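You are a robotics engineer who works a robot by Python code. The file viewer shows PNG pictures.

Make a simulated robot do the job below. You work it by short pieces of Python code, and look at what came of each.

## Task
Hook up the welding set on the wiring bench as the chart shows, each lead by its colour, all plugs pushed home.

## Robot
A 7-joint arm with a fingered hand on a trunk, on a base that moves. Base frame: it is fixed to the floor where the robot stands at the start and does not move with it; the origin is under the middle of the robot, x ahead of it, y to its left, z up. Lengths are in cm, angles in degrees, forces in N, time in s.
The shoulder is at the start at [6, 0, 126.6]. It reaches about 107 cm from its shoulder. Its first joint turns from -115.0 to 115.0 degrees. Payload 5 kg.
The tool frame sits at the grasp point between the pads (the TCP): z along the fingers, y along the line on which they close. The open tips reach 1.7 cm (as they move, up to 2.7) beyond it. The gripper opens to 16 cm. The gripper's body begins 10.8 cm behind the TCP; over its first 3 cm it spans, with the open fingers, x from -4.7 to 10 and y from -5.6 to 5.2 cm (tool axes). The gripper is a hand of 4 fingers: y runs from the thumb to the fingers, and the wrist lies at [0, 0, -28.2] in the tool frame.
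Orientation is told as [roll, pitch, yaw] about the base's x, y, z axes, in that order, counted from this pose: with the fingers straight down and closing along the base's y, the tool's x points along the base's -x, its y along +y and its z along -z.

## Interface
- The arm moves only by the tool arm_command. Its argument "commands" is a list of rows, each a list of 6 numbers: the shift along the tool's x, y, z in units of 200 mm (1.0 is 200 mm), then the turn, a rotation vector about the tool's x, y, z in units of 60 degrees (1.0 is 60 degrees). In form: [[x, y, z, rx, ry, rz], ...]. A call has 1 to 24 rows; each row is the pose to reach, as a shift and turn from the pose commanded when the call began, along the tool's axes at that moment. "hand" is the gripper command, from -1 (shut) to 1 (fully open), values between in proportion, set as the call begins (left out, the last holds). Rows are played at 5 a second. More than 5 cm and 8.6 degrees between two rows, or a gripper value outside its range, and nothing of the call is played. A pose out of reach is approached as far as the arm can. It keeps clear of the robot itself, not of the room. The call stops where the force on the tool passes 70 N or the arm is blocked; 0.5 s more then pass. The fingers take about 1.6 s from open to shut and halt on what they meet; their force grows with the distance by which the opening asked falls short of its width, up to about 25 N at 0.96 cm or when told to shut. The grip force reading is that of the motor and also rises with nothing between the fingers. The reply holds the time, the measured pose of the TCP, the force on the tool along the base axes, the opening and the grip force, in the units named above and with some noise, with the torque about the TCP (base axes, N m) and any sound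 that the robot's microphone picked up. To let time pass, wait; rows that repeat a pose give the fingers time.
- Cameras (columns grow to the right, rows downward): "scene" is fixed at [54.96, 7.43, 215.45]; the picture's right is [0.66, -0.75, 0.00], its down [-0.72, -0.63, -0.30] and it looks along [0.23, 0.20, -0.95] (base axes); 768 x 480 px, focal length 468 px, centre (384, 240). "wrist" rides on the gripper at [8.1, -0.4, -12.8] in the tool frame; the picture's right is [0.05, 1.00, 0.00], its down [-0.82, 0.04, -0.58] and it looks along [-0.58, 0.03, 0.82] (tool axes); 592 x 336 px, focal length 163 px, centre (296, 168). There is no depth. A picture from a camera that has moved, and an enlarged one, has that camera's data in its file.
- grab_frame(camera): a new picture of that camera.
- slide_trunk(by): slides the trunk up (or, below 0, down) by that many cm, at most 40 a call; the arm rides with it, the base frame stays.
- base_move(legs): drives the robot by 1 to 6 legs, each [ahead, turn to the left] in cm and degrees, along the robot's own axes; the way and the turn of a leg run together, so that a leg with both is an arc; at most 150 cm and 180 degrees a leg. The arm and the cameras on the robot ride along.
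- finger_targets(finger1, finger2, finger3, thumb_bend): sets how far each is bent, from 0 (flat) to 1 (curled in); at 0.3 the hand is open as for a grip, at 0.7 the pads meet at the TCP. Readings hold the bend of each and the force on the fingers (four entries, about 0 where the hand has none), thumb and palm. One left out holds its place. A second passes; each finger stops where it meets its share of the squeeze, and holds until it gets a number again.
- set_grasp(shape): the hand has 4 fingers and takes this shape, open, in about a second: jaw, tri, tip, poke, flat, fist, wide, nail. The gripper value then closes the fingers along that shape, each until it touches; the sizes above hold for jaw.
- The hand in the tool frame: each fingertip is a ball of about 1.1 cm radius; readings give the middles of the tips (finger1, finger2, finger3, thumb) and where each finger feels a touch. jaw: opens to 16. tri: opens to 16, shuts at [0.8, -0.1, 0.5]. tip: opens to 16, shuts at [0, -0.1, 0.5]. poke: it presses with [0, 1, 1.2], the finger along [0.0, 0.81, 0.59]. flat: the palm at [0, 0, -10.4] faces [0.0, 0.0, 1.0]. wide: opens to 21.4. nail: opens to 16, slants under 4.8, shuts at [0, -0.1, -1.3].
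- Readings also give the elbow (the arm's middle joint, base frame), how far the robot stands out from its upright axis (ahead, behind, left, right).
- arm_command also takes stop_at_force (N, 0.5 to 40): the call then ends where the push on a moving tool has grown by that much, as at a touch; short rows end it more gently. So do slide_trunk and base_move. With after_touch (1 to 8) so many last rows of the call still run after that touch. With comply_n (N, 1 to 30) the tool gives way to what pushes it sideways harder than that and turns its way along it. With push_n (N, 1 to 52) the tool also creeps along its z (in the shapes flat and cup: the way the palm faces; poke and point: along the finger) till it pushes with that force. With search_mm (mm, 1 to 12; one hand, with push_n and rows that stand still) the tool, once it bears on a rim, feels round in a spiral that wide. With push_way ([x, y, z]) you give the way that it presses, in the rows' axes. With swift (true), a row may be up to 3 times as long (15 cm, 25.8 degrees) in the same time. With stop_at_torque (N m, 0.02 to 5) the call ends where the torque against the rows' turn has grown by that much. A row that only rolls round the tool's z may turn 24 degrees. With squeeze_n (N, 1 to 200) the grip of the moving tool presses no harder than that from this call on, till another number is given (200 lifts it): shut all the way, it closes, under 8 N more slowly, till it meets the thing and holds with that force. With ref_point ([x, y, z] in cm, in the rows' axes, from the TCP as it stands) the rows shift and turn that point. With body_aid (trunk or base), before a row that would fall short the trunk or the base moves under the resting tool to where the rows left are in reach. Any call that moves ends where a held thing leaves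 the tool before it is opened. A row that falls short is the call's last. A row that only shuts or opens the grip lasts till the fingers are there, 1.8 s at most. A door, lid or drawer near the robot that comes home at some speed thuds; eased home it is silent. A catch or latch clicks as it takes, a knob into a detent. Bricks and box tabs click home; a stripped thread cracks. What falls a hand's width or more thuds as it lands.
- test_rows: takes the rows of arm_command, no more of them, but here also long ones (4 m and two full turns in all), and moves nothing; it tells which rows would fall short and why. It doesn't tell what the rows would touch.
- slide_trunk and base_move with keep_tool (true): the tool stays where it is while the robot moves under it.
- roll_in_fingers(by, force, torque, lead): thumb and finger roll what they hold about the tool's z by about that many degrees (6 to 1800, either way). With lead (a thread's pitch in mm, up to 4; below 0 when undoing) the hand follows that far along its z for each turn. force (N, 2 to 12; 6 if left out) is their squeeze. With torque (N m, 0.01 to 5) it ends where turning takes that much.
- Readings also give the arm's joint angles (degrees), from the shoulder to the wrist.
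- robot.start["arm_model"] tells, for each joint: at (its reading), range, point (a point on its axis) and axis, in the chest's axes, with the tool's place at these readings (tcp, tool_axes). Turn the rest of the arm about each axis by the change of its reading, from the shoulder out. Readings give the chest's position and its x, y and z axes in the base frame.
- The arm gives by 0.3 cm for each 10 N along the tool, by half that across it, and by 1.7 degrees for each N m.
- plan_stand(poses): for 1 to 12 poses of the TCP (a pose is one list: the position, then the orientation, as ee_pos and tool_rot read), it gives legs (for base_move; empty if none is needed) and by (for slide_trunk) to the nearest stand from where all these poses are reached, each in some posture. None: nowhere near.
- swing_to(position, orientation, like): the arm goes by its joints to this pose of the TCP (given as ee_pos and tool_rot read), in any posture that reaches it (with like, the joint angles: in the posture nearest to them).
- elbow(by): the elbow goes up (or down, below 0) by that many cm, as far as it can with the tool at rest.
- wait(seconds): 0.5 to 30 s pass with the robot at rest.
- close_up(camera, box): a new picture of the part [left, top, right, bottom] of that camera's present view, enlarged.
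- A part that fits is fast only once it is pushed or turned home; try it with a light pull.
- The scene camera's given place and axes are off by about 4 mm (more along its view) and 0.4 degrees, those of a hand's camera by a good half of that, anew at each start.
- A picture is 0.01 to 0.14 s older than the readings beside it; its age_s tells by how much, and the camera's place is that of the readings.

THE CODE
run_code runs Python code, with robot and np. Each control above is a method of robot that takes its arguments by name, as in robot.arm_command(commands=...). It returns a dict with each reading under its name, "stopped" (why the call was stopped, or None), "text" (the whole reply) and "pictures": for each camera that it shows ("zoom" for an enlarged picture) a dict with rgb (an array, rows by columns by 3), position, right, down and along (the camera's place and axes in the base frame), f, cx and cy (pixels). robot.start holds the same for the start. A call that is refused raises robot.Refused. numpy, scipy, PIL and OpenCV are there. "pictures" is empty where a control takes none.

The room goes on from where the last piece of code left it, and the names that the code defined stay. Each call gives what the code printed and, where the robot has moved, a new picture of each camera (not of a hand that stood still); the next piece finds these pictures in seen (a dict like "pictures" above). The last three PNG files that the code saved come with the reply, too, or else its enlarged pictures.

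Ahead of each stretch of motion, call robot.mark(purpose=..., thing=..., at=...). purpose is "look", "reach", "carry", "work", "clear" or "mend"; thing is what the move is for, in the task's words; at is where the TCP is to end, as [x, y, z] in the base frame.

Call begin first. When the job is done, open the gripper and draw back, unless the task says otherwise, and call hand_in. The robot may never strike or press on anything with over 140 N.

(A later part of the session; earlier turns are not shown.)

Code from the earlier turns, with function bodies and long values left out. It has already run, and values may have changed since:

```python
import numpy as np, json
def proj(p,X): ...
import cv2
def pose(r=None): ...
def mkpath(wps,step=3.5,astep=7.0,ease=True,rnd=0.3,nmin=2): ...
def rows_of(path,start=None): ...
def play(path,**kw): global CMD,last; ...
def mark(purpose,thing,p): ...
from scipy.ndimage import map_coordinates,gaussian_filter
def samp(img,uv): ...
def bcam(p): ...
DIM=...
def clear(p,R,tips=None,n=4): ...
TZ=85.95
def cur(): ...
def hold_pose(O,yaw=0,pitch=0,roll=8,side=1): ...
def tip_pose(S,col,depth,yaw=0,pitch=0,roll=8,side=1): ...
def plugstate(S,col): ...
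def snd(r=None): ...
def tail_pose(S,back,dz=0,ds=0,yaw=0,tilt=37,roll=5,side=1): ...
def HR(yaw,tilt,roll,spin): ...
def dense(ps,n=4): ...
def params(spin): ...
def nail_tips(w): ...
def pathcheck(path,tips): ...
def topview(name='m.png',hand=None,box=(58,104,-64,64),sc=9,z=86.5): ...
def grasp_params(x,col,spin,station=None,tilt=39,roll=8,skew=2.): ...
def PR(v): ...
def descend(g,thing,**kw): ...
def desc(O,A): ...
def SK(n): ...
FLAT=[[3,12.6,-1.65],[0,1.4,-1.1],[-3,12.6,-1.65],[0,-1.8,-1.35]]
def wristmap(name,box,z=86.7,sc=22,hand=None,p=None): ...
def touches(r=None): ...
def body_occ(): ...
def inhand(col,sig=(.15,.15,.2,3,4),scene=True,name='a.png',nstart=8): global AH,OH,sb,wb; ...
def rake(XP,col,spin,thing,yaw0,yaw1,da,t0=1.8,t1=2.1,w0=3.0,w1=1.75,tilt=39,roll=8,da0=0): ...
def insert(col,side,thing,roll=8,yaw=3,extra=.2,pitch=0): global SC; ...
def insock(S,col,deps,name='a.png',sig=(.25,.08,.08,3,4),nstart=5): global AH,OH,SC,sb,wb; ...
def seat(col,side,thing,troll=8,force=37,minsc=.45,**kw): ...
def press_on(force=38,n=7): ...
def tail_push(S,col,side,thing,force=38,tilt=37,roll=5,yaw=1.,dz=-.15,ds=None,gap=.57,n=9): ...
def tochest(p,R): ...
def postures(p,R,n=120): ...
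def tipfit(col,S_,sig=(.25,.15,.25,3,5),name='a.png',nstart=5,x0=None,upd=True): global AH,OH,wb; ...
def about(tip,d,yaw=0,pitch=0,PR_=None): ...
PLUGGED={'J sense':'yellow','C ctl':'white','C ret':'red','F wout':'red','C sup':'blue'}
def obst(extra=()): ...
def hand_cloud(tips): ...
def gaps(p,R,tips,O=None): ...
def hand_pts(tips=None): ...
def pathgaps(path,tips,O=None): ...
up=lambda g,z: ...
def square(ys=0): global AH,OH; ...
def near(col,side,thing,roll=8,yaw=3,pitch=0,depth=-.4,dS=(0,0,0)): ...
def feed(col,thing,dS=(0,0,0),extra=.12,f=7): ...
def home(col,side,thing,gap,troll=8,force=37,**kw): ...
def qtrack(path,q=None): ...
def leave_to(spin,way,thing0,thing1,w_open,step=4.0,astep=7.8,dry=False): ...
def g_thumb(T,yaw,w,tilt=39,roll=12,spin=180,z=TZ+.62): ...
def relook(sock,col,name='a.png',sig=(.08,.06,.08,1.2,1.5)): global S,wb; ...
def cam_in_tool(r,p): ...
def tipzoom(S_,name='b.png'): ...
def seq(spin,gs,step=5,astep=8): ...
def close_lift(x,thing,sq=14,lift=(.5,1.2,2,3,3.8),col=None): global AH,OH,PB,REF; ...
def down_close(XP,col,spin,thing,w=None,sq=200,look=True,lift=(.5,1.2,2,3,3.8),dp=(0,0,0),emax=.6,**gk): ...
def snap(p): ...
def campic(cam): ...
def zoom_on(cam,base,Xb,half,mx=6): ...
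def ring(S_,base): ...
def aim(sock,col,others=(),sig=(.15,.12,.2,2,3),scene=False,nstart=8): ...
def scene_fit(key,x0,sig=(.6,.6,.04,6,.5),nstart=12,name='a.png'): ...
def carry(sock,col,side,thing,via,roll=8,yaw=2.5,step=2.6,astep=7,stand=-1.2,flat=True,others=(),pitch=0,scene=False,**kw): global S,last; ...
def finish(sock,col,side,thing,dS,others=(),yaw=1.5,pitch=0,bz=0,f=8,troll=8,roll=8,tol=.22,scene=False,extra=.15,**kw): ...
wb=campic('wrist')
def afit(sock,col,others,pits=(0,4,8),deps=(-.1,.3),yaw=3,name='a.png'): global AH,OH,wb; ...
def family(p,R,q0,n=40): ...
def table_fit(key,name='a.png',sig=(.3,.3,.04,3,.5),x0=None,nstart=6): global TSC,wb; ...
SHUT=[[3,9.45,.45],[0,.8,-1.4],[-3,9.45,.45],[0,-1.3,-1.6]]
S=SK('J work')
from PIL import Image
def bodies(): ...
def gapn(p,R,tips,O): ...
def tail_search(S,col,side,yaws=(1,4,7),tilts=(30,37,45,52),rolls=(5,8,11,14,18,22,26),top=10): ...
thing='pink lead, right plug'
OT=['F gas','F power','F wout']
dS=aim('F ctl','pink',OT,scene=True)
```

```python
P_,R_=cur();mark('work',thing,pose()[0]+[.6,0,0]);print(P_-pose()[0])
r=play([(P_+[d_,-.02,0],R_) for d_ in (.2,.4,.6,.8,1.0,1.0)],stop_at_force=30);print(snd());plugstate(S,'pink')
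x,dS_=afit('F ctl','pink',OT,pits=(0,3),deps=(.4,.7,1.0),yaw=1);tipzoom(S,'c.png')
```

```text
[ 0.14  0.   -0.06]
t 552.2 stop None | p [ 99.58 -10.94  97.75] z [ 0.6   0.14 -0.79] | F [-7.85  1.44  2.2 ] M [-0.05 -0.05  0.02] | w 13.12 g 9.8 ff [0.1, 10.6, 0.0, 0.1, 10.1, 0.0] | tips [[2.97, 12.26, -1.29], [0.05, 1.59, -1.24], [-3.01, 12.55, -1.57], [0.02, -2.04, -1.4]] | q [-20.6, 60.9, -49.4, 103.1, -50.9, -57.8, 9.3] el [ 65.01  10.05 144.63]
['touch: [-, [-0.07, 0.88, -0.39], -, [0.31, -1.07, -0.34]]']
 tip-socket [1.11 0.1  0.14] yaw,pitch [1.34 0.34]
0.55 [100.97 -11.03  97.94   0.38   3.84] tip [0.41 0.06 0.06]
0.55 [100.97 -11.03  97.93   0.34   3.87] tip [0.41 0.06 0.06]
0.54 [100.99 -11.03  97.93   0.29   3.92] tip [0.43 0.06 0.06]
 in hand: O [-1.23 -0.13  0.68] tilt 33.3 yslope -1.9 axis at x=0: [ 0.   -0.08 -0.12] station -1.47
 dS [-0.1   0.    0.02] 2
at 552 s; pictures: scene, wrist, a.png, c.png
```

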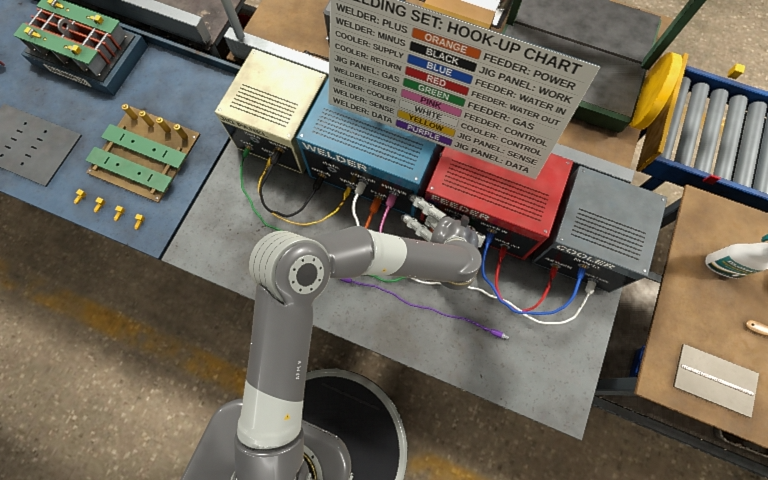

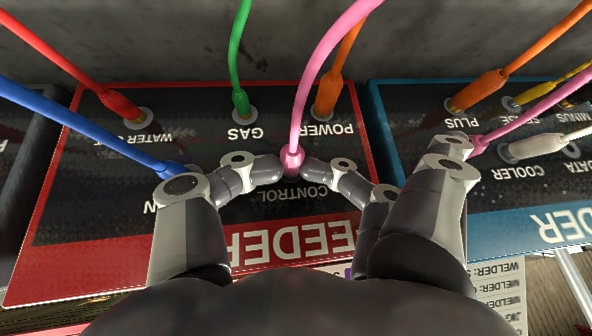

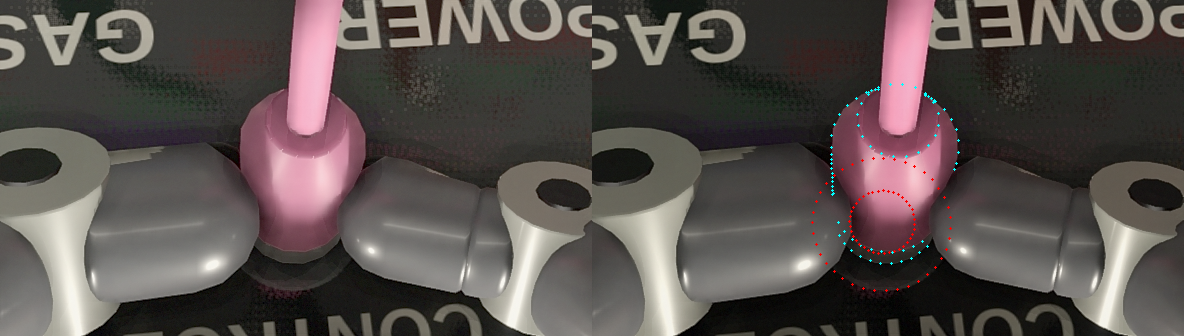

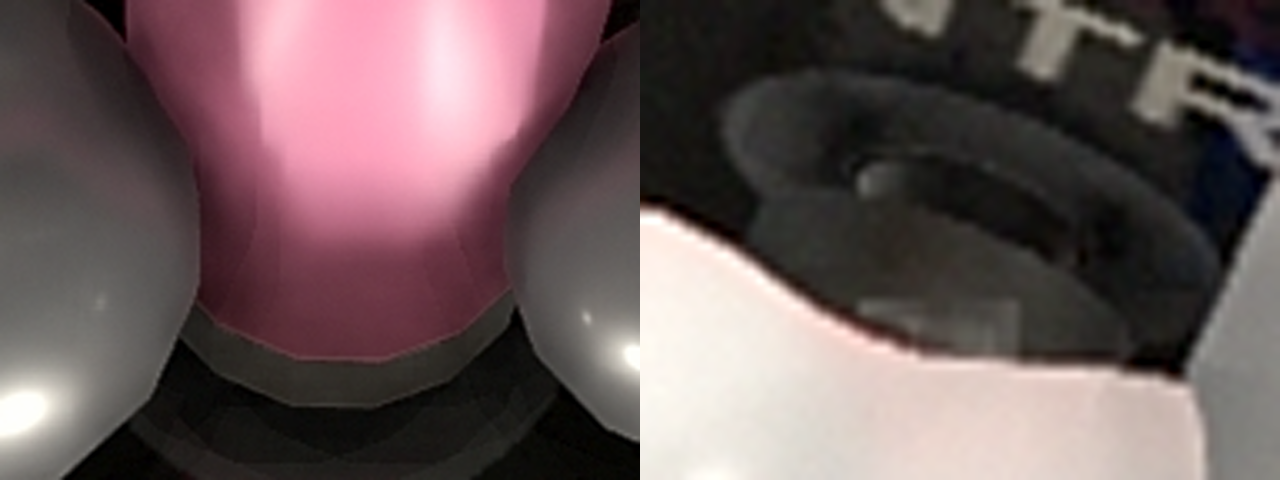

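```python
for b in (4,6):print(gaps(*tail_pose(S,b,-.15,0,4,37,7,1),SHUT))
ok=home('pink',1,thing,.52,troll=7,yaw=4,force=34)
```

```text
plugs 3.01 thh1 | panel 0.13 f3 | table 8.73 f1
plugs 3.27 thh1 | panel 2.13 f3 | table 8.73 f1
t 553.6 stop None | p [ 96.81 -10.75  96.86] z [ 0.6   0.14 -0.79] | F [ 0.19 -0.7  -0.3 ] M [ 0.    0.01 -0.01] | w 2.8 g 0.0 ff [0.0, 0.1, 0.1, 0.0, 0.0, 0.0] | tips [[3.0, 12.14, -1.17], [-0.01, 2.5, -1.17], [-3.08, 12.5, -1.57], [0.01, -2.69, -1.45]] | q [-21.9, 60.3, -50.0, 108.3, -47.3, -59.8, 4.2] el [ 64.51  11.06 144.85]
 off by [-0.38  0.02 -0.08]
t 557.9 stop None | p [ 97.74 -10.95  96.46] z [ 0.59  0.14 -0.79] | F [-33.15   3.6   -0.9 ] M [ 0.01 -0.2  -0.05] | w 0.49 g 19.0 ff [0.0, 19.3, 0.0, 0.0, 15.6, 0.1] | tips [[2.96, 11.44, -0.58], [0.05, 1.02, -1.38], [-2.96, 11.42, -0.59], [0.02, -1.42, -1.61]] | q [-21.1, 61.3, -49.3, 105.7, -49.0, -58.5, 6.0] el [ 65.17  10.59 144.11]
['mean force: [-30.89, -8.21, 0.01]', 'touch: [-, [-0.58, 0.37, -0.81], -, [-0.72, -0.54, -0.6]]', 'heard: snap']
gap -0.02 score 0.56 [(0.14, 0.52), (-0.02, 0.56)]
 tip-socket [ 1.07  0.01 -0.03] yaw,pitch [0.27 0.66]
SNAP
at 558 s; pictures: scene, wrist, a.png
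```

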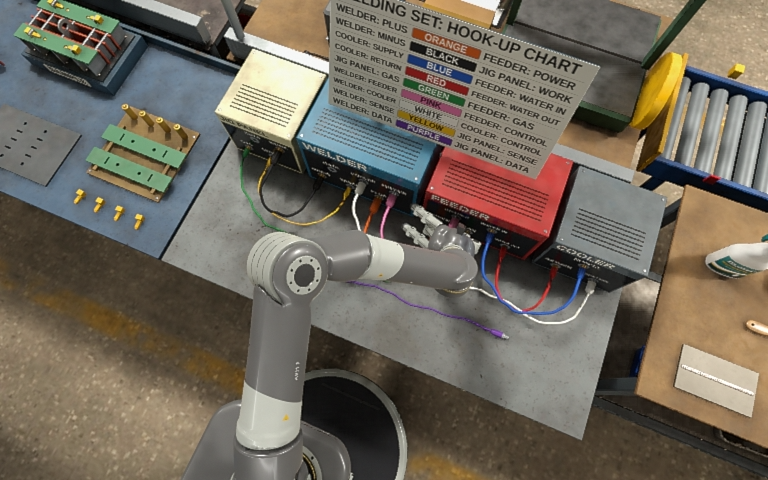

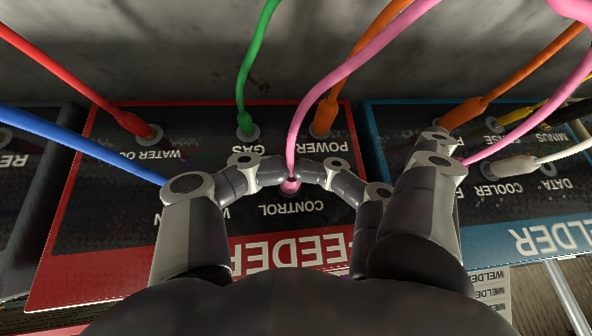

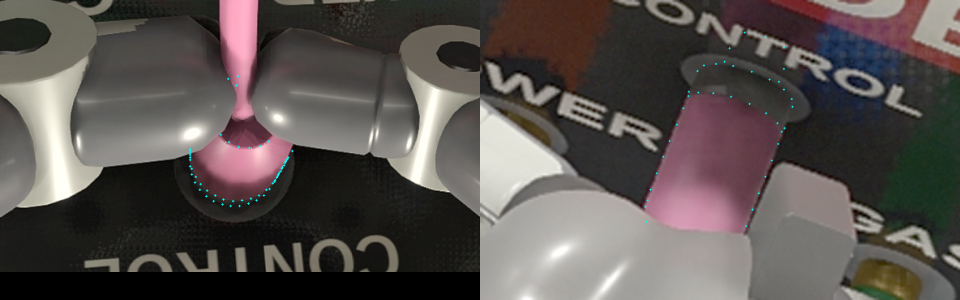

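```python
PLUGGED['F ctl']='pink'
XP=np.array([76.65,13.2,TZ+.85,93,0])
g=grasp_params(XP,'purple',0,station=2.3,tilt=36.5,roll=5,skew=1);print(g,params(0))
way=[[91,-9.5,102,10,37,7,0],[83,-1,102,45,37,7,0],[77.5,8,96,82,36.5,5,0],list(up(g,4))]
leave_to(0,way,'','',1.7,dry=True)
print(SK('J data'),SK('W data'),SK('J work'))
seq(0,way+[g,up(g,4),[76,25,96,80,37,8,0],[80,40,101,55,37,8,0],[90,48,101,20,37,8,0],[98.8,49.4,97.8,2,37,8,0]])
topview('m.png',box=(58,104,-40,60),sc=11)
```

```text
[76.77 10.9  86.57 94.   36.5   5.    0.  ] [ 98.36 -11.13  96.3    3.85  36.49   7.16   0.  ]
 rows 13 | plugs (4.39, 'thn+', 0) | panel (9.85, 'thh2', 0) | table (3.98, 'f1', 12)
 q7 -42..7 end [-30.  65. -45. 109. -68. -93. -42.] min|q6| 59
[101.49  49.48  97.93] [101.59  25.46  97.93] [101.55  41.45  97.94]
 q7 -42..109 end [ -70.   76.  -56.   69. -107.  -32.  109.] min|q6| 19
   every row is in reach
at 558 s; pictures: scene, wrist, m.png
```

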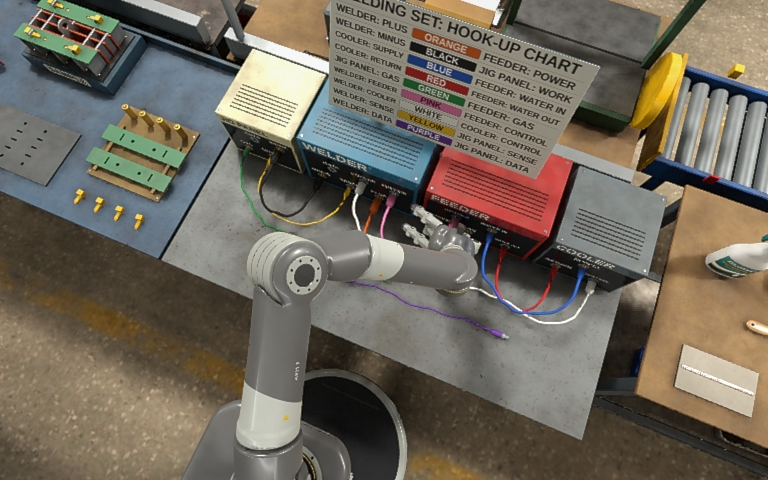

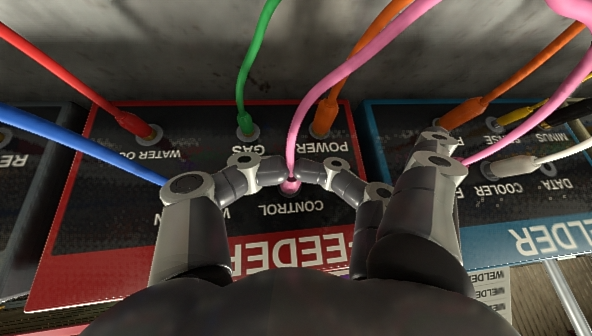

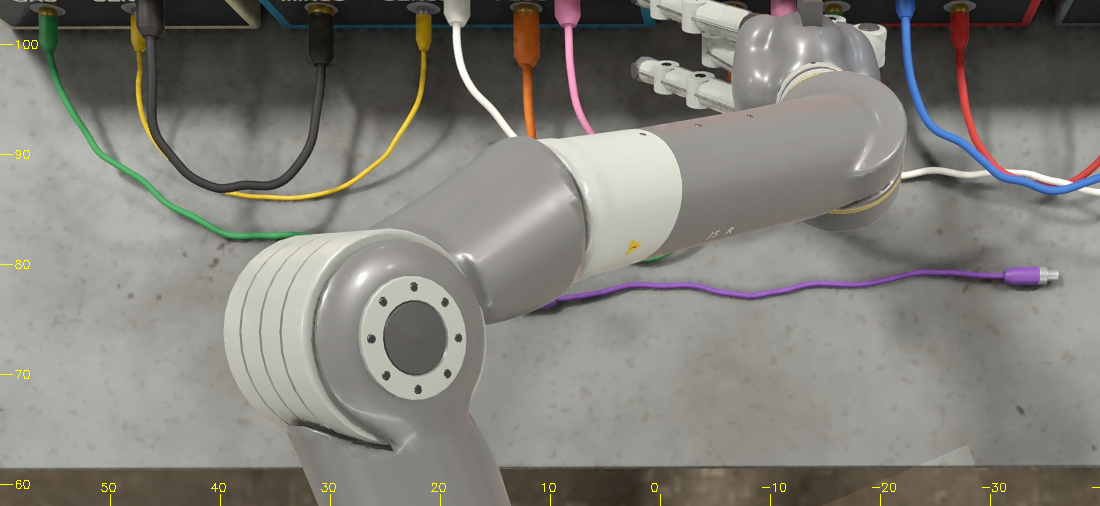

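```python
way=[[91,-10,102,8,37,7,0],[81.5,-2,102,45,37,7,0],[76,8,96,82,36.5,5,0],list(up(g,4))]
r=leave_to(0,way,'pink lead, right plug','purple lead, left plug',1.7)
XP=table_fit('purpleL',x0=XP,sig=(.5,.6,.04,5,.5),nstart=14)
g=grasp_params(XP,'purple',0,station=2.3,tilt=36.5,roll=5,skew=1)
wristmap('m.png',(62,90,-2,22),hand=[clear(*PR(g),nail_tips(1.7))],z=86.3,sc=26)
```

```text
rows 13 | plugs (4.52, 'thn+', 0) | panel (10.22, 'thh2', 0) | table (3.98, 'f1', 12)
 q7 -42..7 end [-30.  65. -45. 109. -68. -93. -42.] min|q6| 59
t 559.2 stop None | p [ 91.39  -8.97 102.21] z [ 0.59  0.2  -0.78] | F [ 0.19 -0.38 -0.3 ] M [-0.04  0.   -0.01] | w 1.76 g 0.0 ff [0.0, 0.0, 0.0, 0.0, 0.0, 0.1] | tips [[3.03, 12.54, -1.47], [0.05, 1.84, -1.13], [-2.95, 12.46, -1.5], [-0.02, -2.22, -1.32]] | q [-25.5, 51.0, -54.3, 118.7, -51.2, -65.0, -1.2] el [ 60.87  11.36 150.54]
t 562.1 stop None | p [76.49 10.4  90.42] z [-0.12  0.59 -0.8 ] | F [-0.82  0.38  0.9 ] M [-0.01  0.   -0.03] | w 1.76 g 0.0 ff [0.1, 0.1, 0.0, 0.0, 0.0, 0.0] | tips [[3.03, 12.54, -1.47], [-0.06, 1.82, -1.24], [-2.95, 12.46, -1.5], [-0.02, -2.08, -1.44]] | q [-29.4, 65.0, -44.9, 109.7, -68.2, -93.0, -42.5] el [ 63.93  16.02 141.51]
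[]
purpleL [76.58 12.99 86.7  93.12 -0.44] moved [-0.07 -0.21 -0.1   0.12 -0.44] score 0.54
 panel: [(16.33, 'thh1'), (16.61, 'w2'), (17.82, 'w1'), (18.16, 'thb')]  table: [(-0.02, 'f1'), (0.11, 'thn+'), (0.13, 'f2n+'), (0.45, 'th'), (0.52, 'thh2')]
at 562 s; pictures: scene, wrist, a.png, m.png
```

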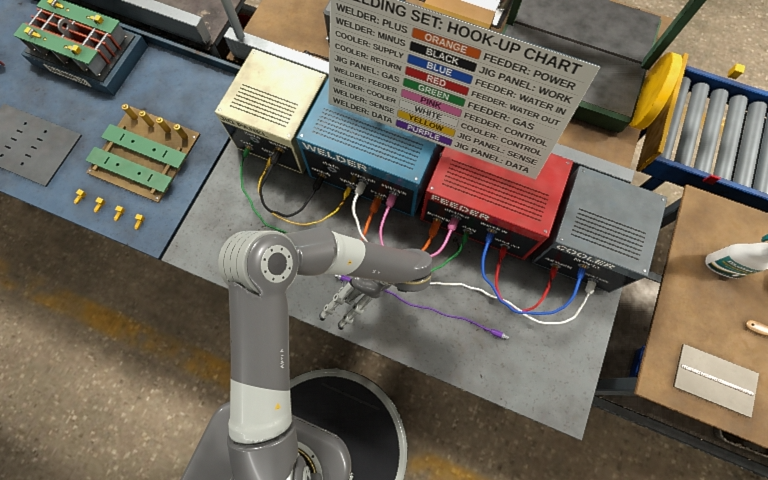

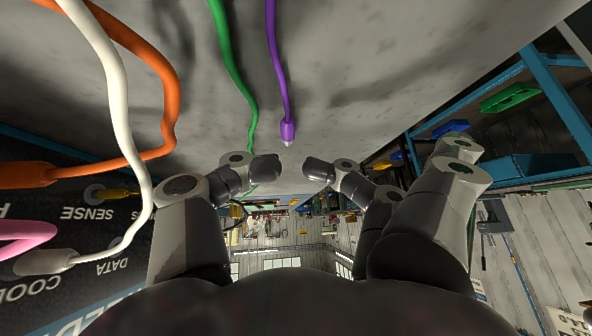

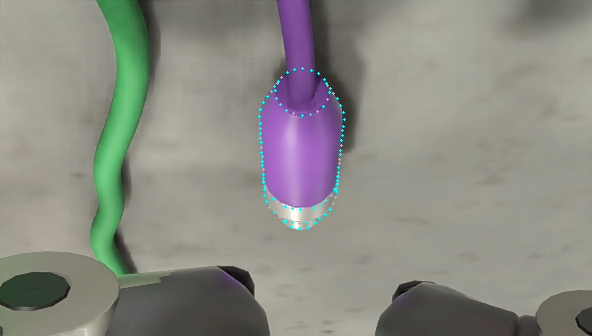

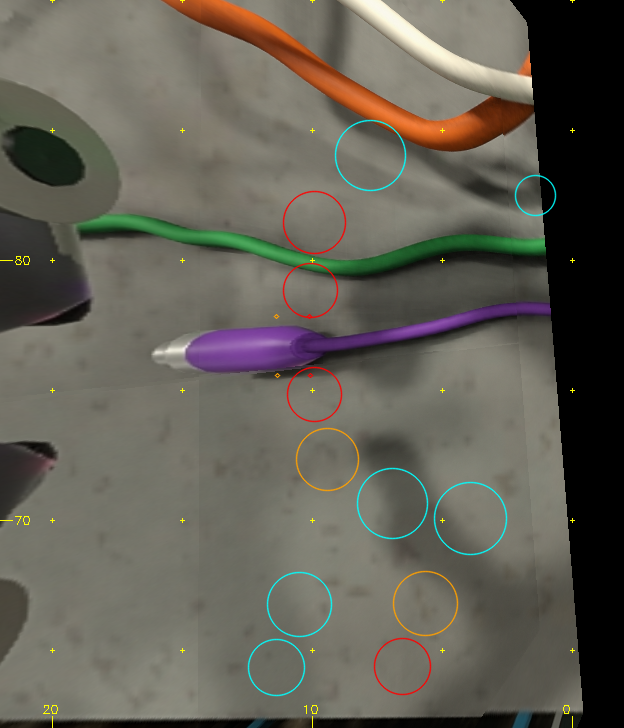

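```python
thing='purple lead, left plug'
if TSC>.4:
    r=down_close(XP,'purple',0,thing,station=2.3,tilt=36.5,roll=5,skew=1,emax=.3)
```

```text
t 563.2 stop None | p [76.64 11.03 87.8 ] z [-0.12  0.58 -0.8 ] | F [ 0.16 -0.16  0.4 ] M [ 0.02 -0.02 -0.01] | w 1.76 g 0.2 ff [0.0, 0.0, 0.0, 0.1, 0.0, 0.0] | tips [[3.03, 12.54, -1.47], [-0.06, 1.82, -1.24], [-2.95, 12.46, -1.5], [-0.02, -2.08, -1.44]] | q [-29.0, 68.0, -43.1, 108.1, -66.8, -91.1, -44.0] el [ 64.91  16.37 139.69]
t 564.9 stop stopped in row 6: the force on the tool changed by as much as was asked; the commanded pose now lies on the row's line, as far along as the tool got | p [76.71 10.77 86.62] z [-0.11  0.59 -0.8 ] | F [-0.54 -0.35  2.5 ] M [-0.04 -0.09  0.02] | w 1.74 g 0.0 ff [0.0, 0.0, 0.1, 0.1, 0.0, 0.0] | tips [[3.03, 12.54, -1.47], [-0.06, 1.82, -1.24], [-2.95, 12.46, -1.5], [-0.02, -2.08, -1.44]] | q [-28.3, 69.2, -42.4, 107.6, -65.8, -90.5, -45.6] el [ 65.1   16.17 138.74]
["stopped in row 6: the force on the tool changed by as much as was asked; the commanded pose now lies on the row's line, as far along as the tool got"]
 above plan by [0.16 0.04 0.1 ]
t 566.0 stop None | p [76.52 10.65 86.66] z [-0.11  0.58 -0.8 ] | F [-0.57 -0.13  2.7 ] M [-0.06  0.13  0.01] | w 0.65 g 9.8 ff [1.3, 6.4, 0.1, 0.0, 6.7, 0.0] | tips [[3.09, 12.12, -1.19], [0.04, 1.29, -1.0], [-3.01, 12.0, -1.05], [0.07, -1.81, -1.38]] | q [-28.3, 69.1, -42.4, 107.7, -66.0, -90.5, -45.4] el [ 65.1   16.17 138.74]
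['mean force: [0.06, 0.03, 2.49]', 'touch: [[3.58, 12.11, -0.37], [-0.07, 0.63, -0.32], -, [0.14, -0.91, -0.28]]']
 on bench [76.48 13.15 86.65 94.91 -0.28] score 0.53 z-true -0.15
t 567.5 stop None | p [76.49 10.67 90.28] z [-0.11  0.58 -0.8 ] | F [-0.16 -0.16 -0.7 ] M [ 0.01  0.02 -0.01] | w 0.46 g 21.3 ff [0.0, 16.4, 0.0, 0.0, 16.2, 0.0] | tips [[3.08, 10.34, 0.0], [0.04, 1.29, -1.0], [-2.98, 10.33, 0.02], [-0.02, -1.81, -1.34]] | q [-29.5, 64.5, -44.3, 110.1, -68.7, -91.4, -43.5] el [ 63.81  16.01 142.  ]
['touch: [-, [0.04, 0.59, -0.24], -, [0.04, -0.93, -0.1]]']
plug [76.13 12.9  90.28 94.75 -0.96] score 0.36 n 1
plug [76.48 12.84 90.32 91.68 -4.14] score 0.37 n 2
 in hand: O [-1.78 -0.15  1.24] tilt 40.1 yslope -2.9 axis at x=0: [ 0.   -0.03 -0.26] station -2.33
at 567 s; pictures: scene, wrist, b.png, a.png
```

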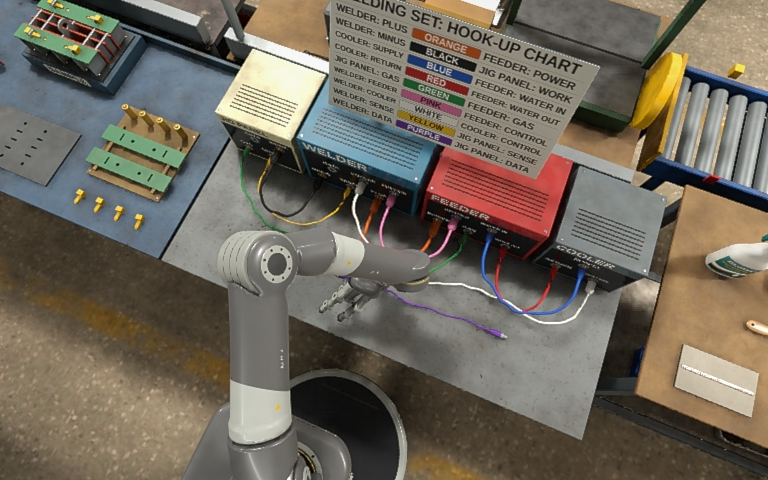

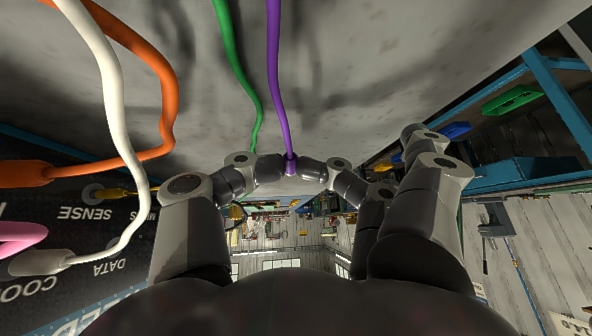

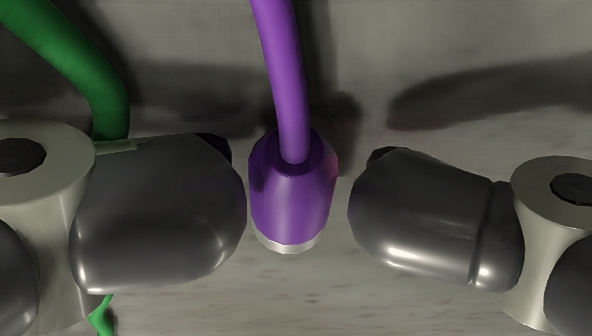

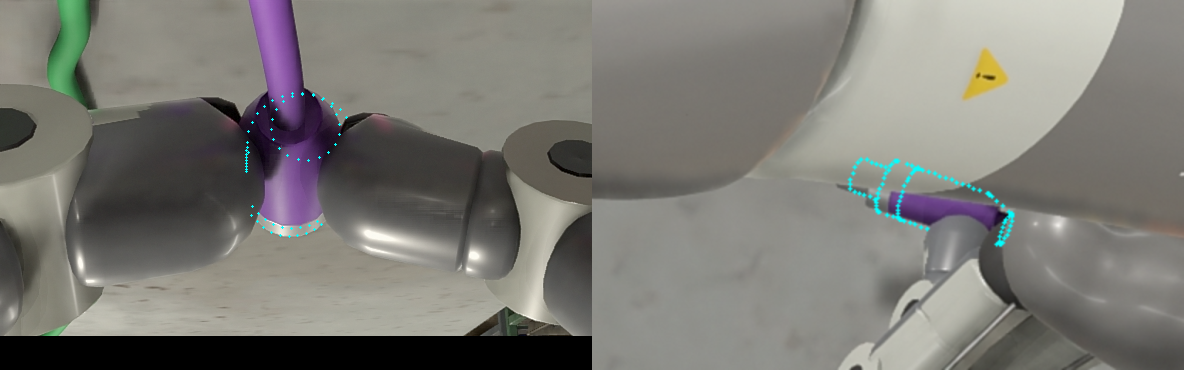

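```python
print(DIM)
XR=scene_fit('purpleR',[79,-35,-90],name='b.png')
OH,AH=REF[2]
x=inhand('purple',sig=(.2,.2,.2,3,3),scene=False,nstart=16)
```

```text
{'yellow': [1.5, 0.17, 3.58, 0.65, 0.85], 'blue': [1.5, 0.36, 3.6, 0.8, 0.85], 'red': [1.5, 0.36, 3.6, 0.8, 0.85], 'green': [1.5, 0.27, 3.6, 0.74, 0.85], 'white': [1.05, 0.6, 4.0, 1.05, 0.85], 'pink': [1.05, 0.6, 4.0, 1.05, 0.85], 'purple': [1.05, 0.5, 3.8, 0.8, 0.85], 'black': [1.5, 0.44, 5.0, 1.09, 0.85], 'orange': [1.5, 0.44, 5.0, 1.09, 0.85]}
purpleR [ 78.87 -34.64  86.8  -88.73   0.15] score 0.60
plug [76.41 13.34 90.21 95.51  0.14] score 0.52 n 1
 in hand: O [-2.11 -0.12  1.62] tilt 36.1 yslope 1.3 axis at x=0: [ 0.   -0.18  0.08] station -2.62
at 567 s; pictures: b.png, a.png
```

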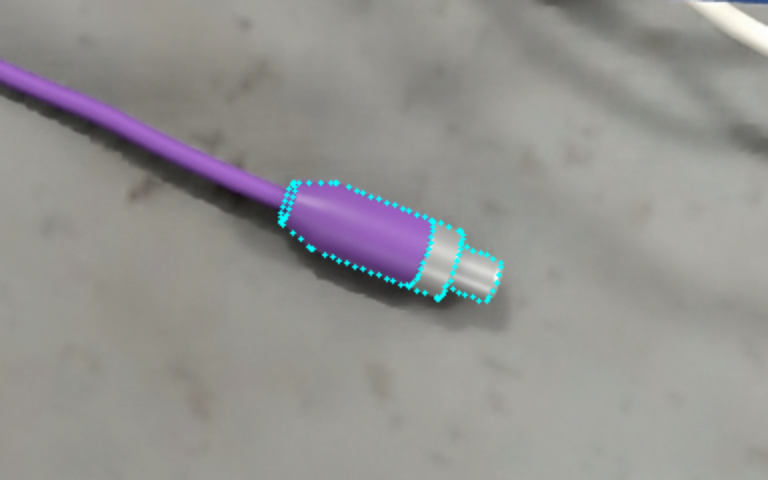

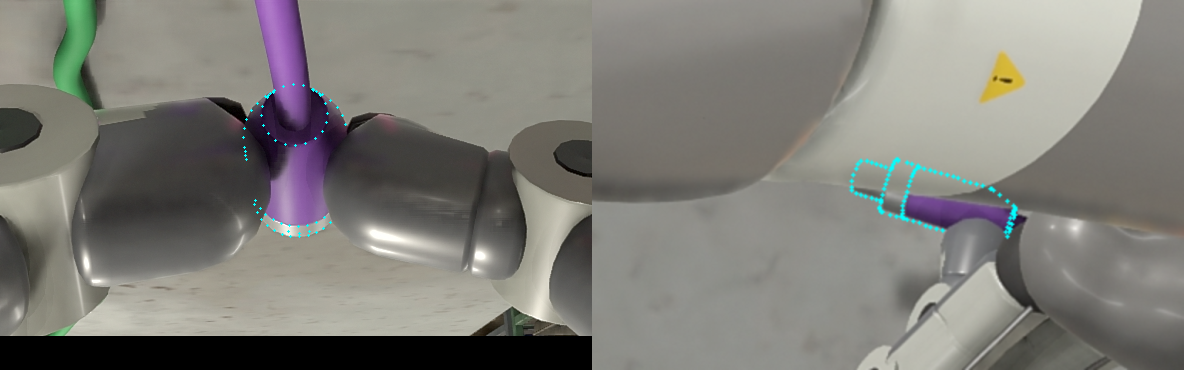

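```python
Sf=SK('J data')
for ro in (-12,-8,-4,0,4,8):
    w=tip_pose(Sf,'purple',1.0,1.5,0,ro,1);print(ro,gaps(*w,FLAT),'||',gaps(*w,FLAT,bodies())[:24])
res=tail_search(Sf,'purple',1,rolls=(-12,-8,-4,0,4,8),tilts=(30,37,45),yaws=(1,4),top=20)
via=[[72,24,95,93],[71,40,97,80],[77,50,100,55],[89,50.5,101,18]]
for ro in (-4,0,4):
    wps=[hold_pose(v[:3],v[3],0,ro,1) for v in via]+[tip_pose(Sf,'purple',-2.4,2,0,ro,1),tip_pose(Sf,'purple',1,2,0,ro,1)];path=mkpath(wps,2.6,7);pathgaps(path,FLAT);qtrack(path)
    n=len(path);print(robot.test_rows(commands=rows_of([path[int(round(i))] for i in np.linspace(0,n-1,24)]))['text'].split('\n')[0])
```

```text
-12 plugs 2.55 thh2 | panel 0.43 f3 | table 7.85 f1 || plugs 2.55 thh2 | panel 
-8 plugs 2.28 thh2 | panel 0.43 f3 | table 8.73 f1 || plugs 2.28 thh2 | panel 
-4 plugs 2.03 thh2 | panel 0.42 f3 | table 9.62 f1 || plugs 2.03 thh2 | panel 
0 plugs 1.80 thh2 | panel 0.42 f3 | table 10.51 f1 || plugs 1.80 thh2 | panel 
4 plugs 1.50 thh2-thh1 | panel 0.41 f3 | table 11.41 f1 || plugs 1.50 thh2-thh1 | p
8 plugs 1.21 thh2-thh1 | panel 0.40 f3 | table 11.56 f2n+ || plugs 1.21 thh2-thh1 | p
yaw 4 tilt 45 roll -4 | plugs 1.93 thh2-thh1 | panel 0.24 f3 | table 6.73
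yaw 4 tilt 45 roll -8 | plugs 2.15 thh2-thh1 | panel 0.24 f3 | table 6.09
yaw 4 tilt 45 roll 0 | plugs 1.72 thh2-thh1 | panel 0.24 f3 | table 7.39
yaw 4 tilt 45 roll -12 | plugs 2.36 thh2 | panel 0.24 f3 | table 5.47
yaw 4 tilt 45 roll 4 | plugs 1.47 thh2-thh1 | panel 0.23 f3 | table 8.06
yaw 4 tilt 45 roll 8 | plugs 1.23 thh2-thh1 | panel 0.23 f3 | table 8.75
yaw 4 tilt 37 roll -4 | plugs 1.98 thh2-thh1 | panel 0.15 f3 | table 6.89
yaw 4 tilt 37 roll 0 | plugs 1.76 thh2-thh1 | panel 0.15 f3 | table 7.55
yaw 4 tilt 37 roll -8 | plugs 2.21 thh2-thh1 | panel 0.15 f3 | table 6.24
yaw 4 tilt 37 roll 4 | plugs 1.47 thh2-thh1 | panel 0.14 f3 | table 8.22
yaw 4 tilt 37 roll -12 | plugs 2.40 thh2 | panel 0.14 f3 | table 5.62
yaw 4 tilt 37 roll 8 | plugs 1.21 thh2-thh1 | panel 0.14 f3 | table 8.91
yaw 4 tilt 30 roll 0 | plugs 1.79 thh2-thh1 | panel 0.12 f3 | table 7.73
yaw 4 tilt 30 roll -4 | plugs 2.02 thh2-thh1 | panel 0.12 f3 | table 7.07
yaw 4 tilt 30 roll 4 | plugs 1.48 thh2-thh1 | panel 0.12 f3 | table 8.41
yaw 4 tilt 30 roll -8 | plugs 2.27 thh2-thh1 | panel 0.12 f3 | table 6.43
yaw 4 tilt 30 roll 8 | plugs 1.19 thh2-thh1 | panel 0.12 f3 | table 9.10
yaw 4 tilt 30 roll -12 | plugs 2.43 thh2 | panel 0.11 f3 | table 5.81
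yaw 1 tilt 45 roll -4 | plugs 2.04 thh2-thh1 | panel -0.27 f3 | table 6.73
yaw 1 tilt 45 roll -8 | plugs 2.26 thh2-thh1 | panel -0.27 f3 | table 6.09
 rows 28 | plugs (2.0, 'thh2', 27) | panel (0.53, 'f3', 27) | table (4.15, 'f1', 0)
 q7 -52..-6 end [-46.  66.  -3.  59. -54.  44. -28.] min|q6| 6
every row is in reach
 rows 28 | plugs (1.77, 'thh2', 27) | panel (0.53, 'f3', 27) | table (4.24, 'f1', 0)
 q7 -47..13 end [-41.  64.   6.  62. -64.  42. -20.] min|q6| 3
every row is in reach
 rows 28 | plugs (1.46, 'thh2-thh1', 27) | panel (0.52, 'f3', 27) | table (4.27, 'f2n+', 0)
 q7 -44..119 end [ -71.   78.  -60.   66. -112.  -38.  119.] min|q6| 10
every row is in reach
at 567 s; pictures: scene, wrist
```

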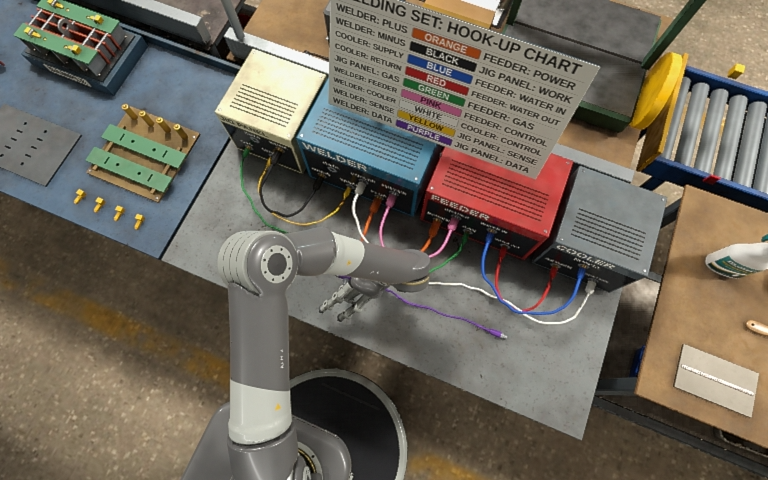

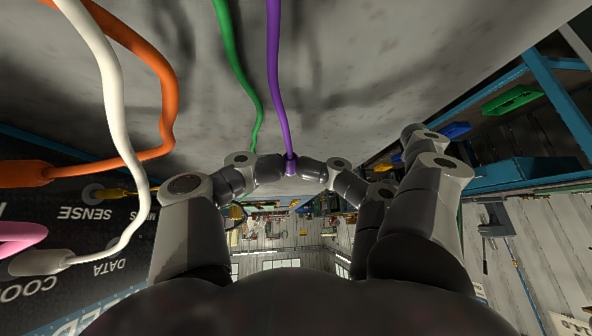

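```python
dS=carry('J data','purple',1,thing,via=via,yaw=2,roll=-4,others=['J gas','W data'],step=2.8)
tipzoom(S+dS)
```

```text
rows 26 | plugs (2.49, 'thh2', 25) | panel (2.73, 'f3', 25) | table (4.16, 'f1', 0)
t 574.5 stop None | p [96.65 49.32 98.21] z [ 0.6  -0.05 -0.8 ] | F [-0.54 -0.67  0.  ] M [-0.02 -0.03 -0.02] | w 13.27 g 18.3 ff [0.1, 17.9, 0.0, 0.0, 18.0, 0.0] | tips [[3.06, 12.68, -1.76], [0.04, 1.29, -1.0], [-3.05, 12.52, -1.67], [-0.02, -1.75, -1.36]] | q [-49.5, 63.2, -6.8, 65.0, -51.5, 40.7, -24.0] el [ 55.12  28.05 141.78]
['touch: [-, [0.16, 0.61, -0.07], -, [0.13, -0.88, -0.14]]']
plug [99.23 49.25 98.24  2.01  1.47] score 0.56 n 1
 in hand: O [-2.08 -0.09  1.52] tilt 35.0 yslope 1.4 axis at x=0: [ 0.   -0.15  0.06] station -2.54
   J gas [ 0.15 -0.03 -0.08] inl 0.83
   W data [ 0.22 -0.19 -0.08] inl 1.00
  dS [ 0.18 -0.11 -0.08]
 tip-socket [-1.4  -0.07  0.41] yaw,pitch [2.01 1.47]
at 574 s; pictures: scene, wrist, a.png, b.png
```

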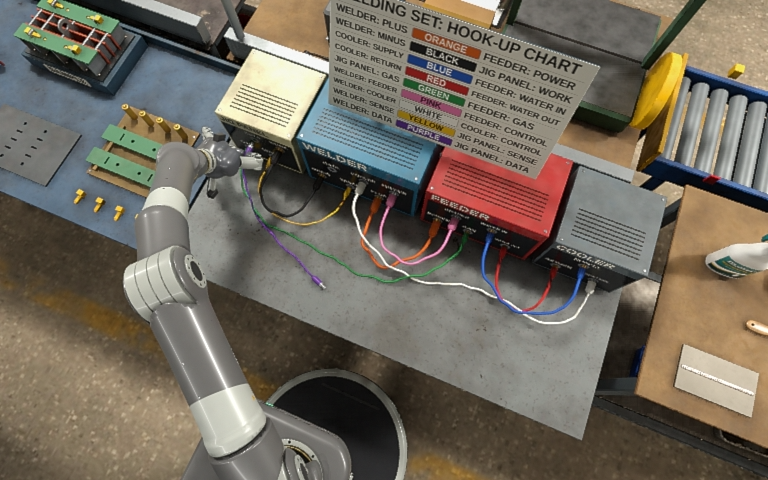

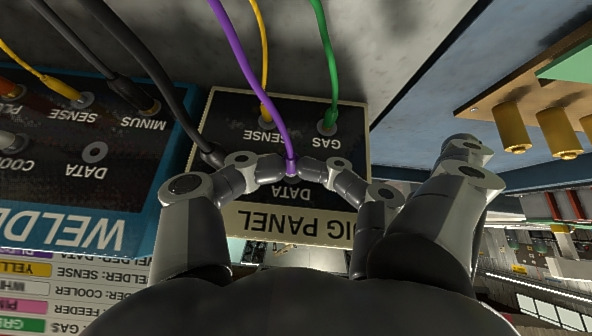

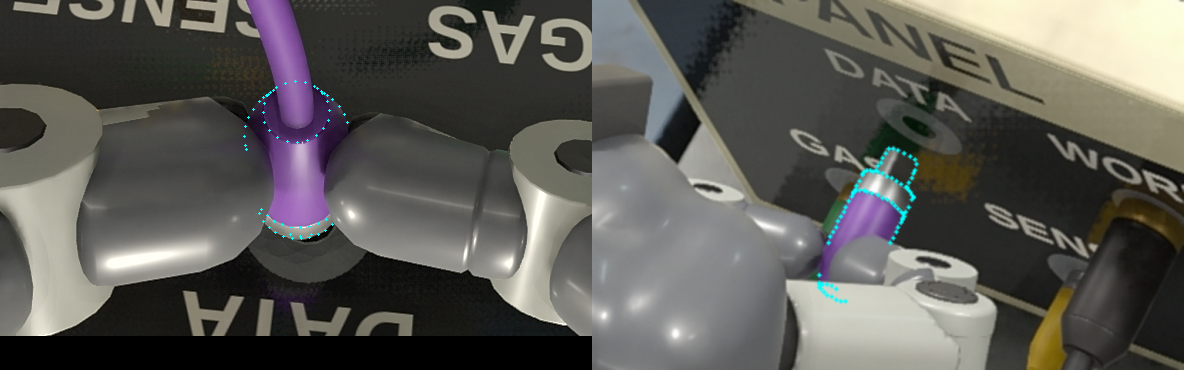

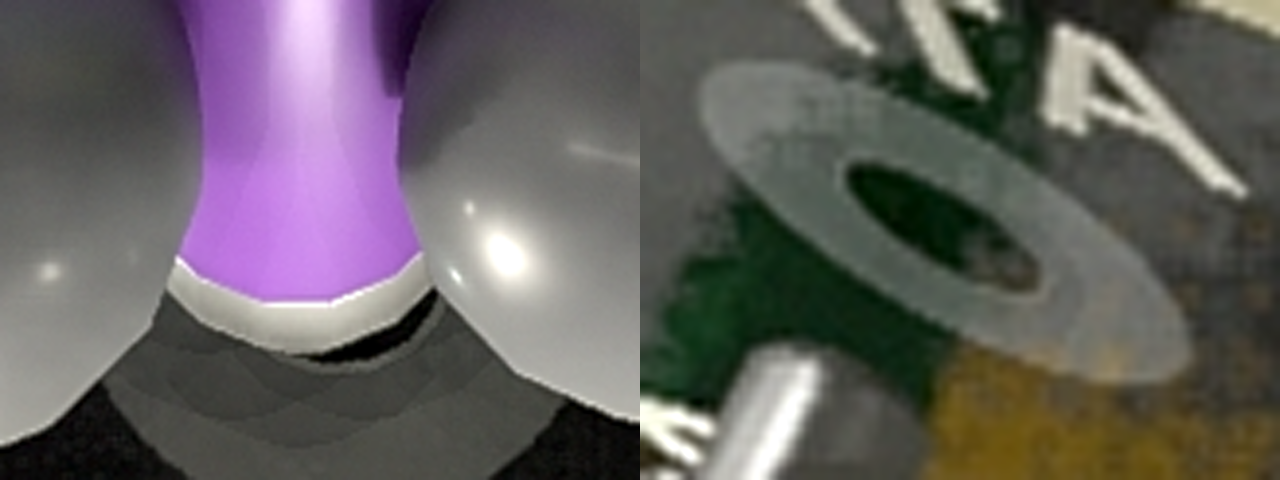

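```python
OT=['J gas','J sense']
dS=aim('J data','purple',OT,scene=True)
r=near('purple',1,thing,yaw=1.5,pitch=0,depth=-.4,dS=dS*[.5,1,1]+[0,0,.04],roll=-4)
dS=aim('J data','purple',OT,scene=True);tipzoom(S+dS)
```

```text
plug [99.18 49.26 98.25  2.12  1.39] score 0.57 n 1
plug [99.22 49.29 98.26  2.35  1.3 ] score 0.55 n 2
 in hand: O [-2.09 -0.06  1.5 ] tilt 35.2 yslope 1.8 axis at x=0: [ 0.   -0.14  0.03] station -2.55
   J gas [ 0.14 -0.04 -0.07] inl 0.82
  dS [ 0.14 -0.04 -0.07]
 tip-socket [-1.36 -0.11  0.42] yaw,pitch [2.35 1.3 ]
t 575.5 stop None | p [97.53 49.64 98.07] z [ 0.58 -0.06 -0.81] | F [ 0.16 -0.47 -0.9 ] M [ 0.02 -0.03  0.  ] | w 13.27 g 18.3 ff [0.0, 17.9, 0.0, 0.1, 18.0, 0.0] | tips [[3.06, 12.68, -1.76], [0.04, 1.29, -1.0], [-3.05, 12.52, -1.67], [-0.02, -1.75, -1.36]] | q [-47.8, 65.5, -5.0, 59.6, -50.3, 45.0, -28.9] el [ 56.13  27.62 140.08]
 tip-socket [-0.42  0.16  0.16] yaw,pitch [1.58 0.01]
plug [100.06  49.53  98.05   1.06   0.11] score 0.51 n 1
plug [100.12  49.58  98.05   1.84   0.55] score 0.49 n 2
 in hand: O [-2.1  -0.06  1.51] tilt 34.6 yslope 2.0 axis at x=0: [ 0.   -0.14  0.06] station -2.56
   J gas [ 0.01  0.   -0.1 ] inl 0.87
  dS [ 0.01  0.   -0.1 ]
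 tip-socket [-0.34  0.14  0.23] yaw,pitch [1.84 0.55]
at 575 s; pictures: scene, wrist, a.png, b.png
```

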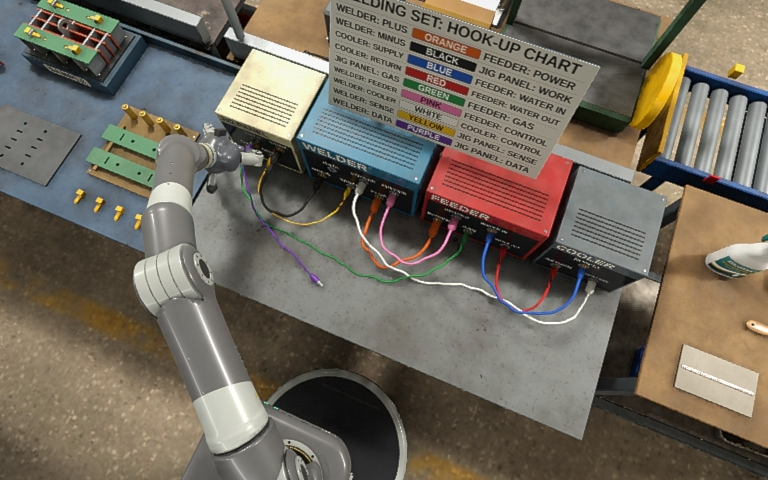

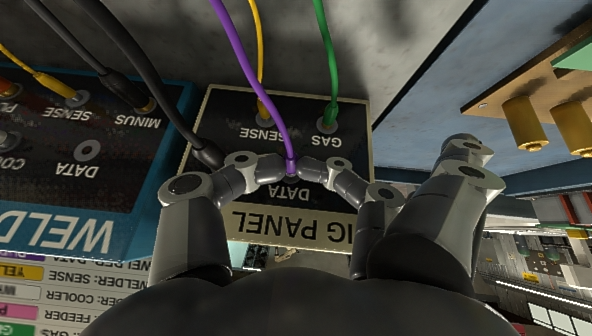

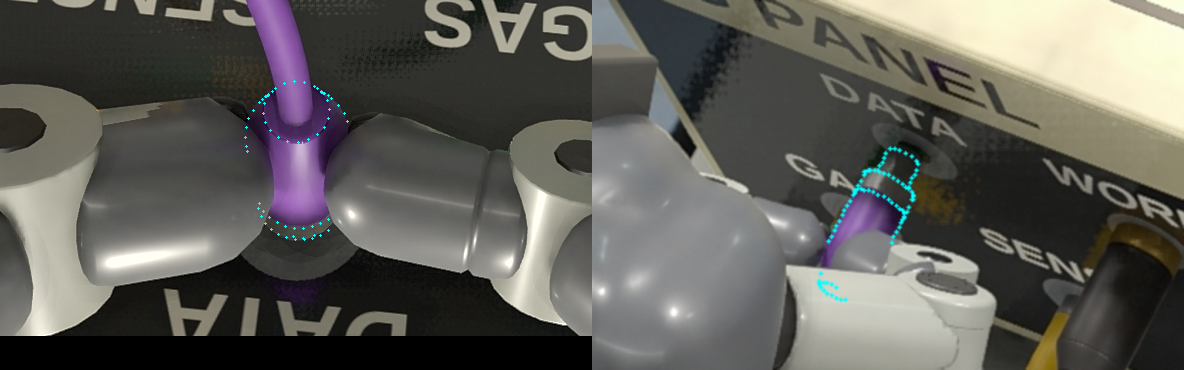

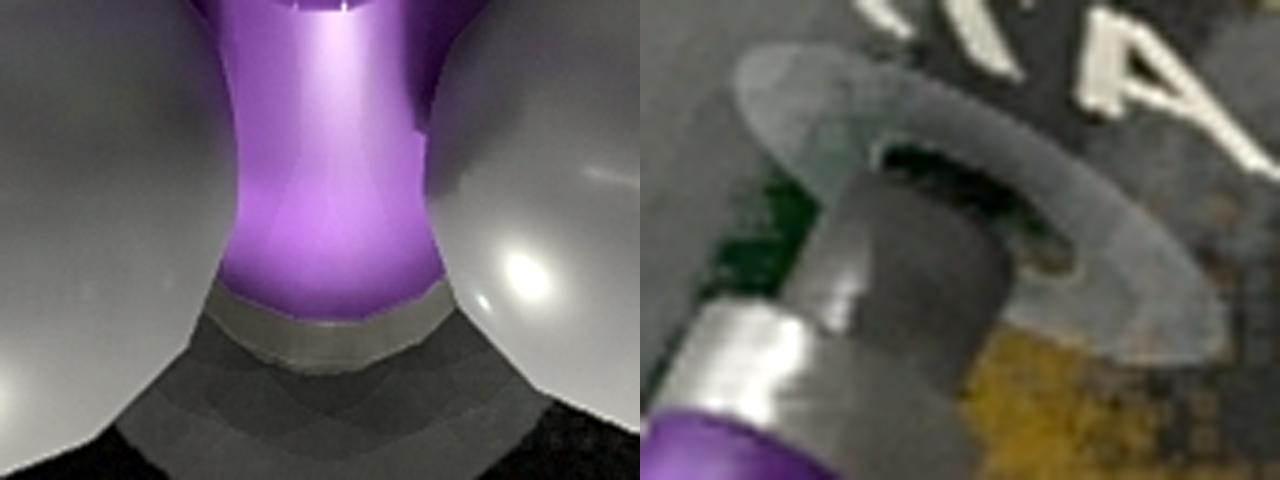

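```python
print('cmd-meas',cur()[0]-pose()[0])
def arcfit(S_,occ_r=1.0,name='c.png'):
    wb_=campic('wrist');pw=zoom_on('wrist',wb_,S_,2.0);c=bcam(pw);im=gaussian_filter(np.log(np.asarray(pw['rgb'],float).mean(2)+15),1.2)
    th=np.radians(np.linspace(45,135,40));best=[]
    for ds in np.arange(-.4,.41,.02):
        for dz in np.arange(-.4,.41,.02):
            f_=lambda rr:samp(im,proj(c,S_+np.c_[0*th,ds+rr*np.cos(th),dz+rr*np.sin(th)]))
            best.append((np.clip(f_(1.425-.05)-f_(1.425+.05),-.3,.5).mean(),ds,dz))
    best.sort(reverse=True);b=np.array(best[:6]);ds,dz=b[:,1:].mean(0);print(' arc',np.round(b[0],2),'ds %.2f dz %.2f'%(ds,dz))
    o=(255*(np.asarray(pw['rgb'])/255)**.6).astype(np.uint8).copy()
    for t in np.linspace(0,6.28,50):
        u,v=proj(c,S_+[0,ds+1.425*np.cos(t),dz+1.425*np.sin(t)]).astype(int);cv2.circle(o,(int(u),int(v)),1,(255,0,0),-1)
    Image.fromarray(o).resize((1184,672)).save(name);return np.array([0,ds,dz])
dA=arcfit(S);x=inhand('purple',scene=False);plugstate(S+dA,'purple')
```

```text
cmd-meas [0. 0. 0.]
 arc [ 0.5   0.06 -0.08] ds 0.06 dz -0.08
plug [100.09  49.53  98.05   1.15   0.6 ] score 0.50 n 1
 in hand: O [-2.08 -0.1   1.5 ] tilt 34.6 yslope 1.3 axis at x=0: [ 0.   -0.16  0.07] station -2.52
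 tip-socket [-0.35  0.01  0.21] yaw,pitch [1.15 0.6 ]
at 575 s; pictures: c.png, a.png
```

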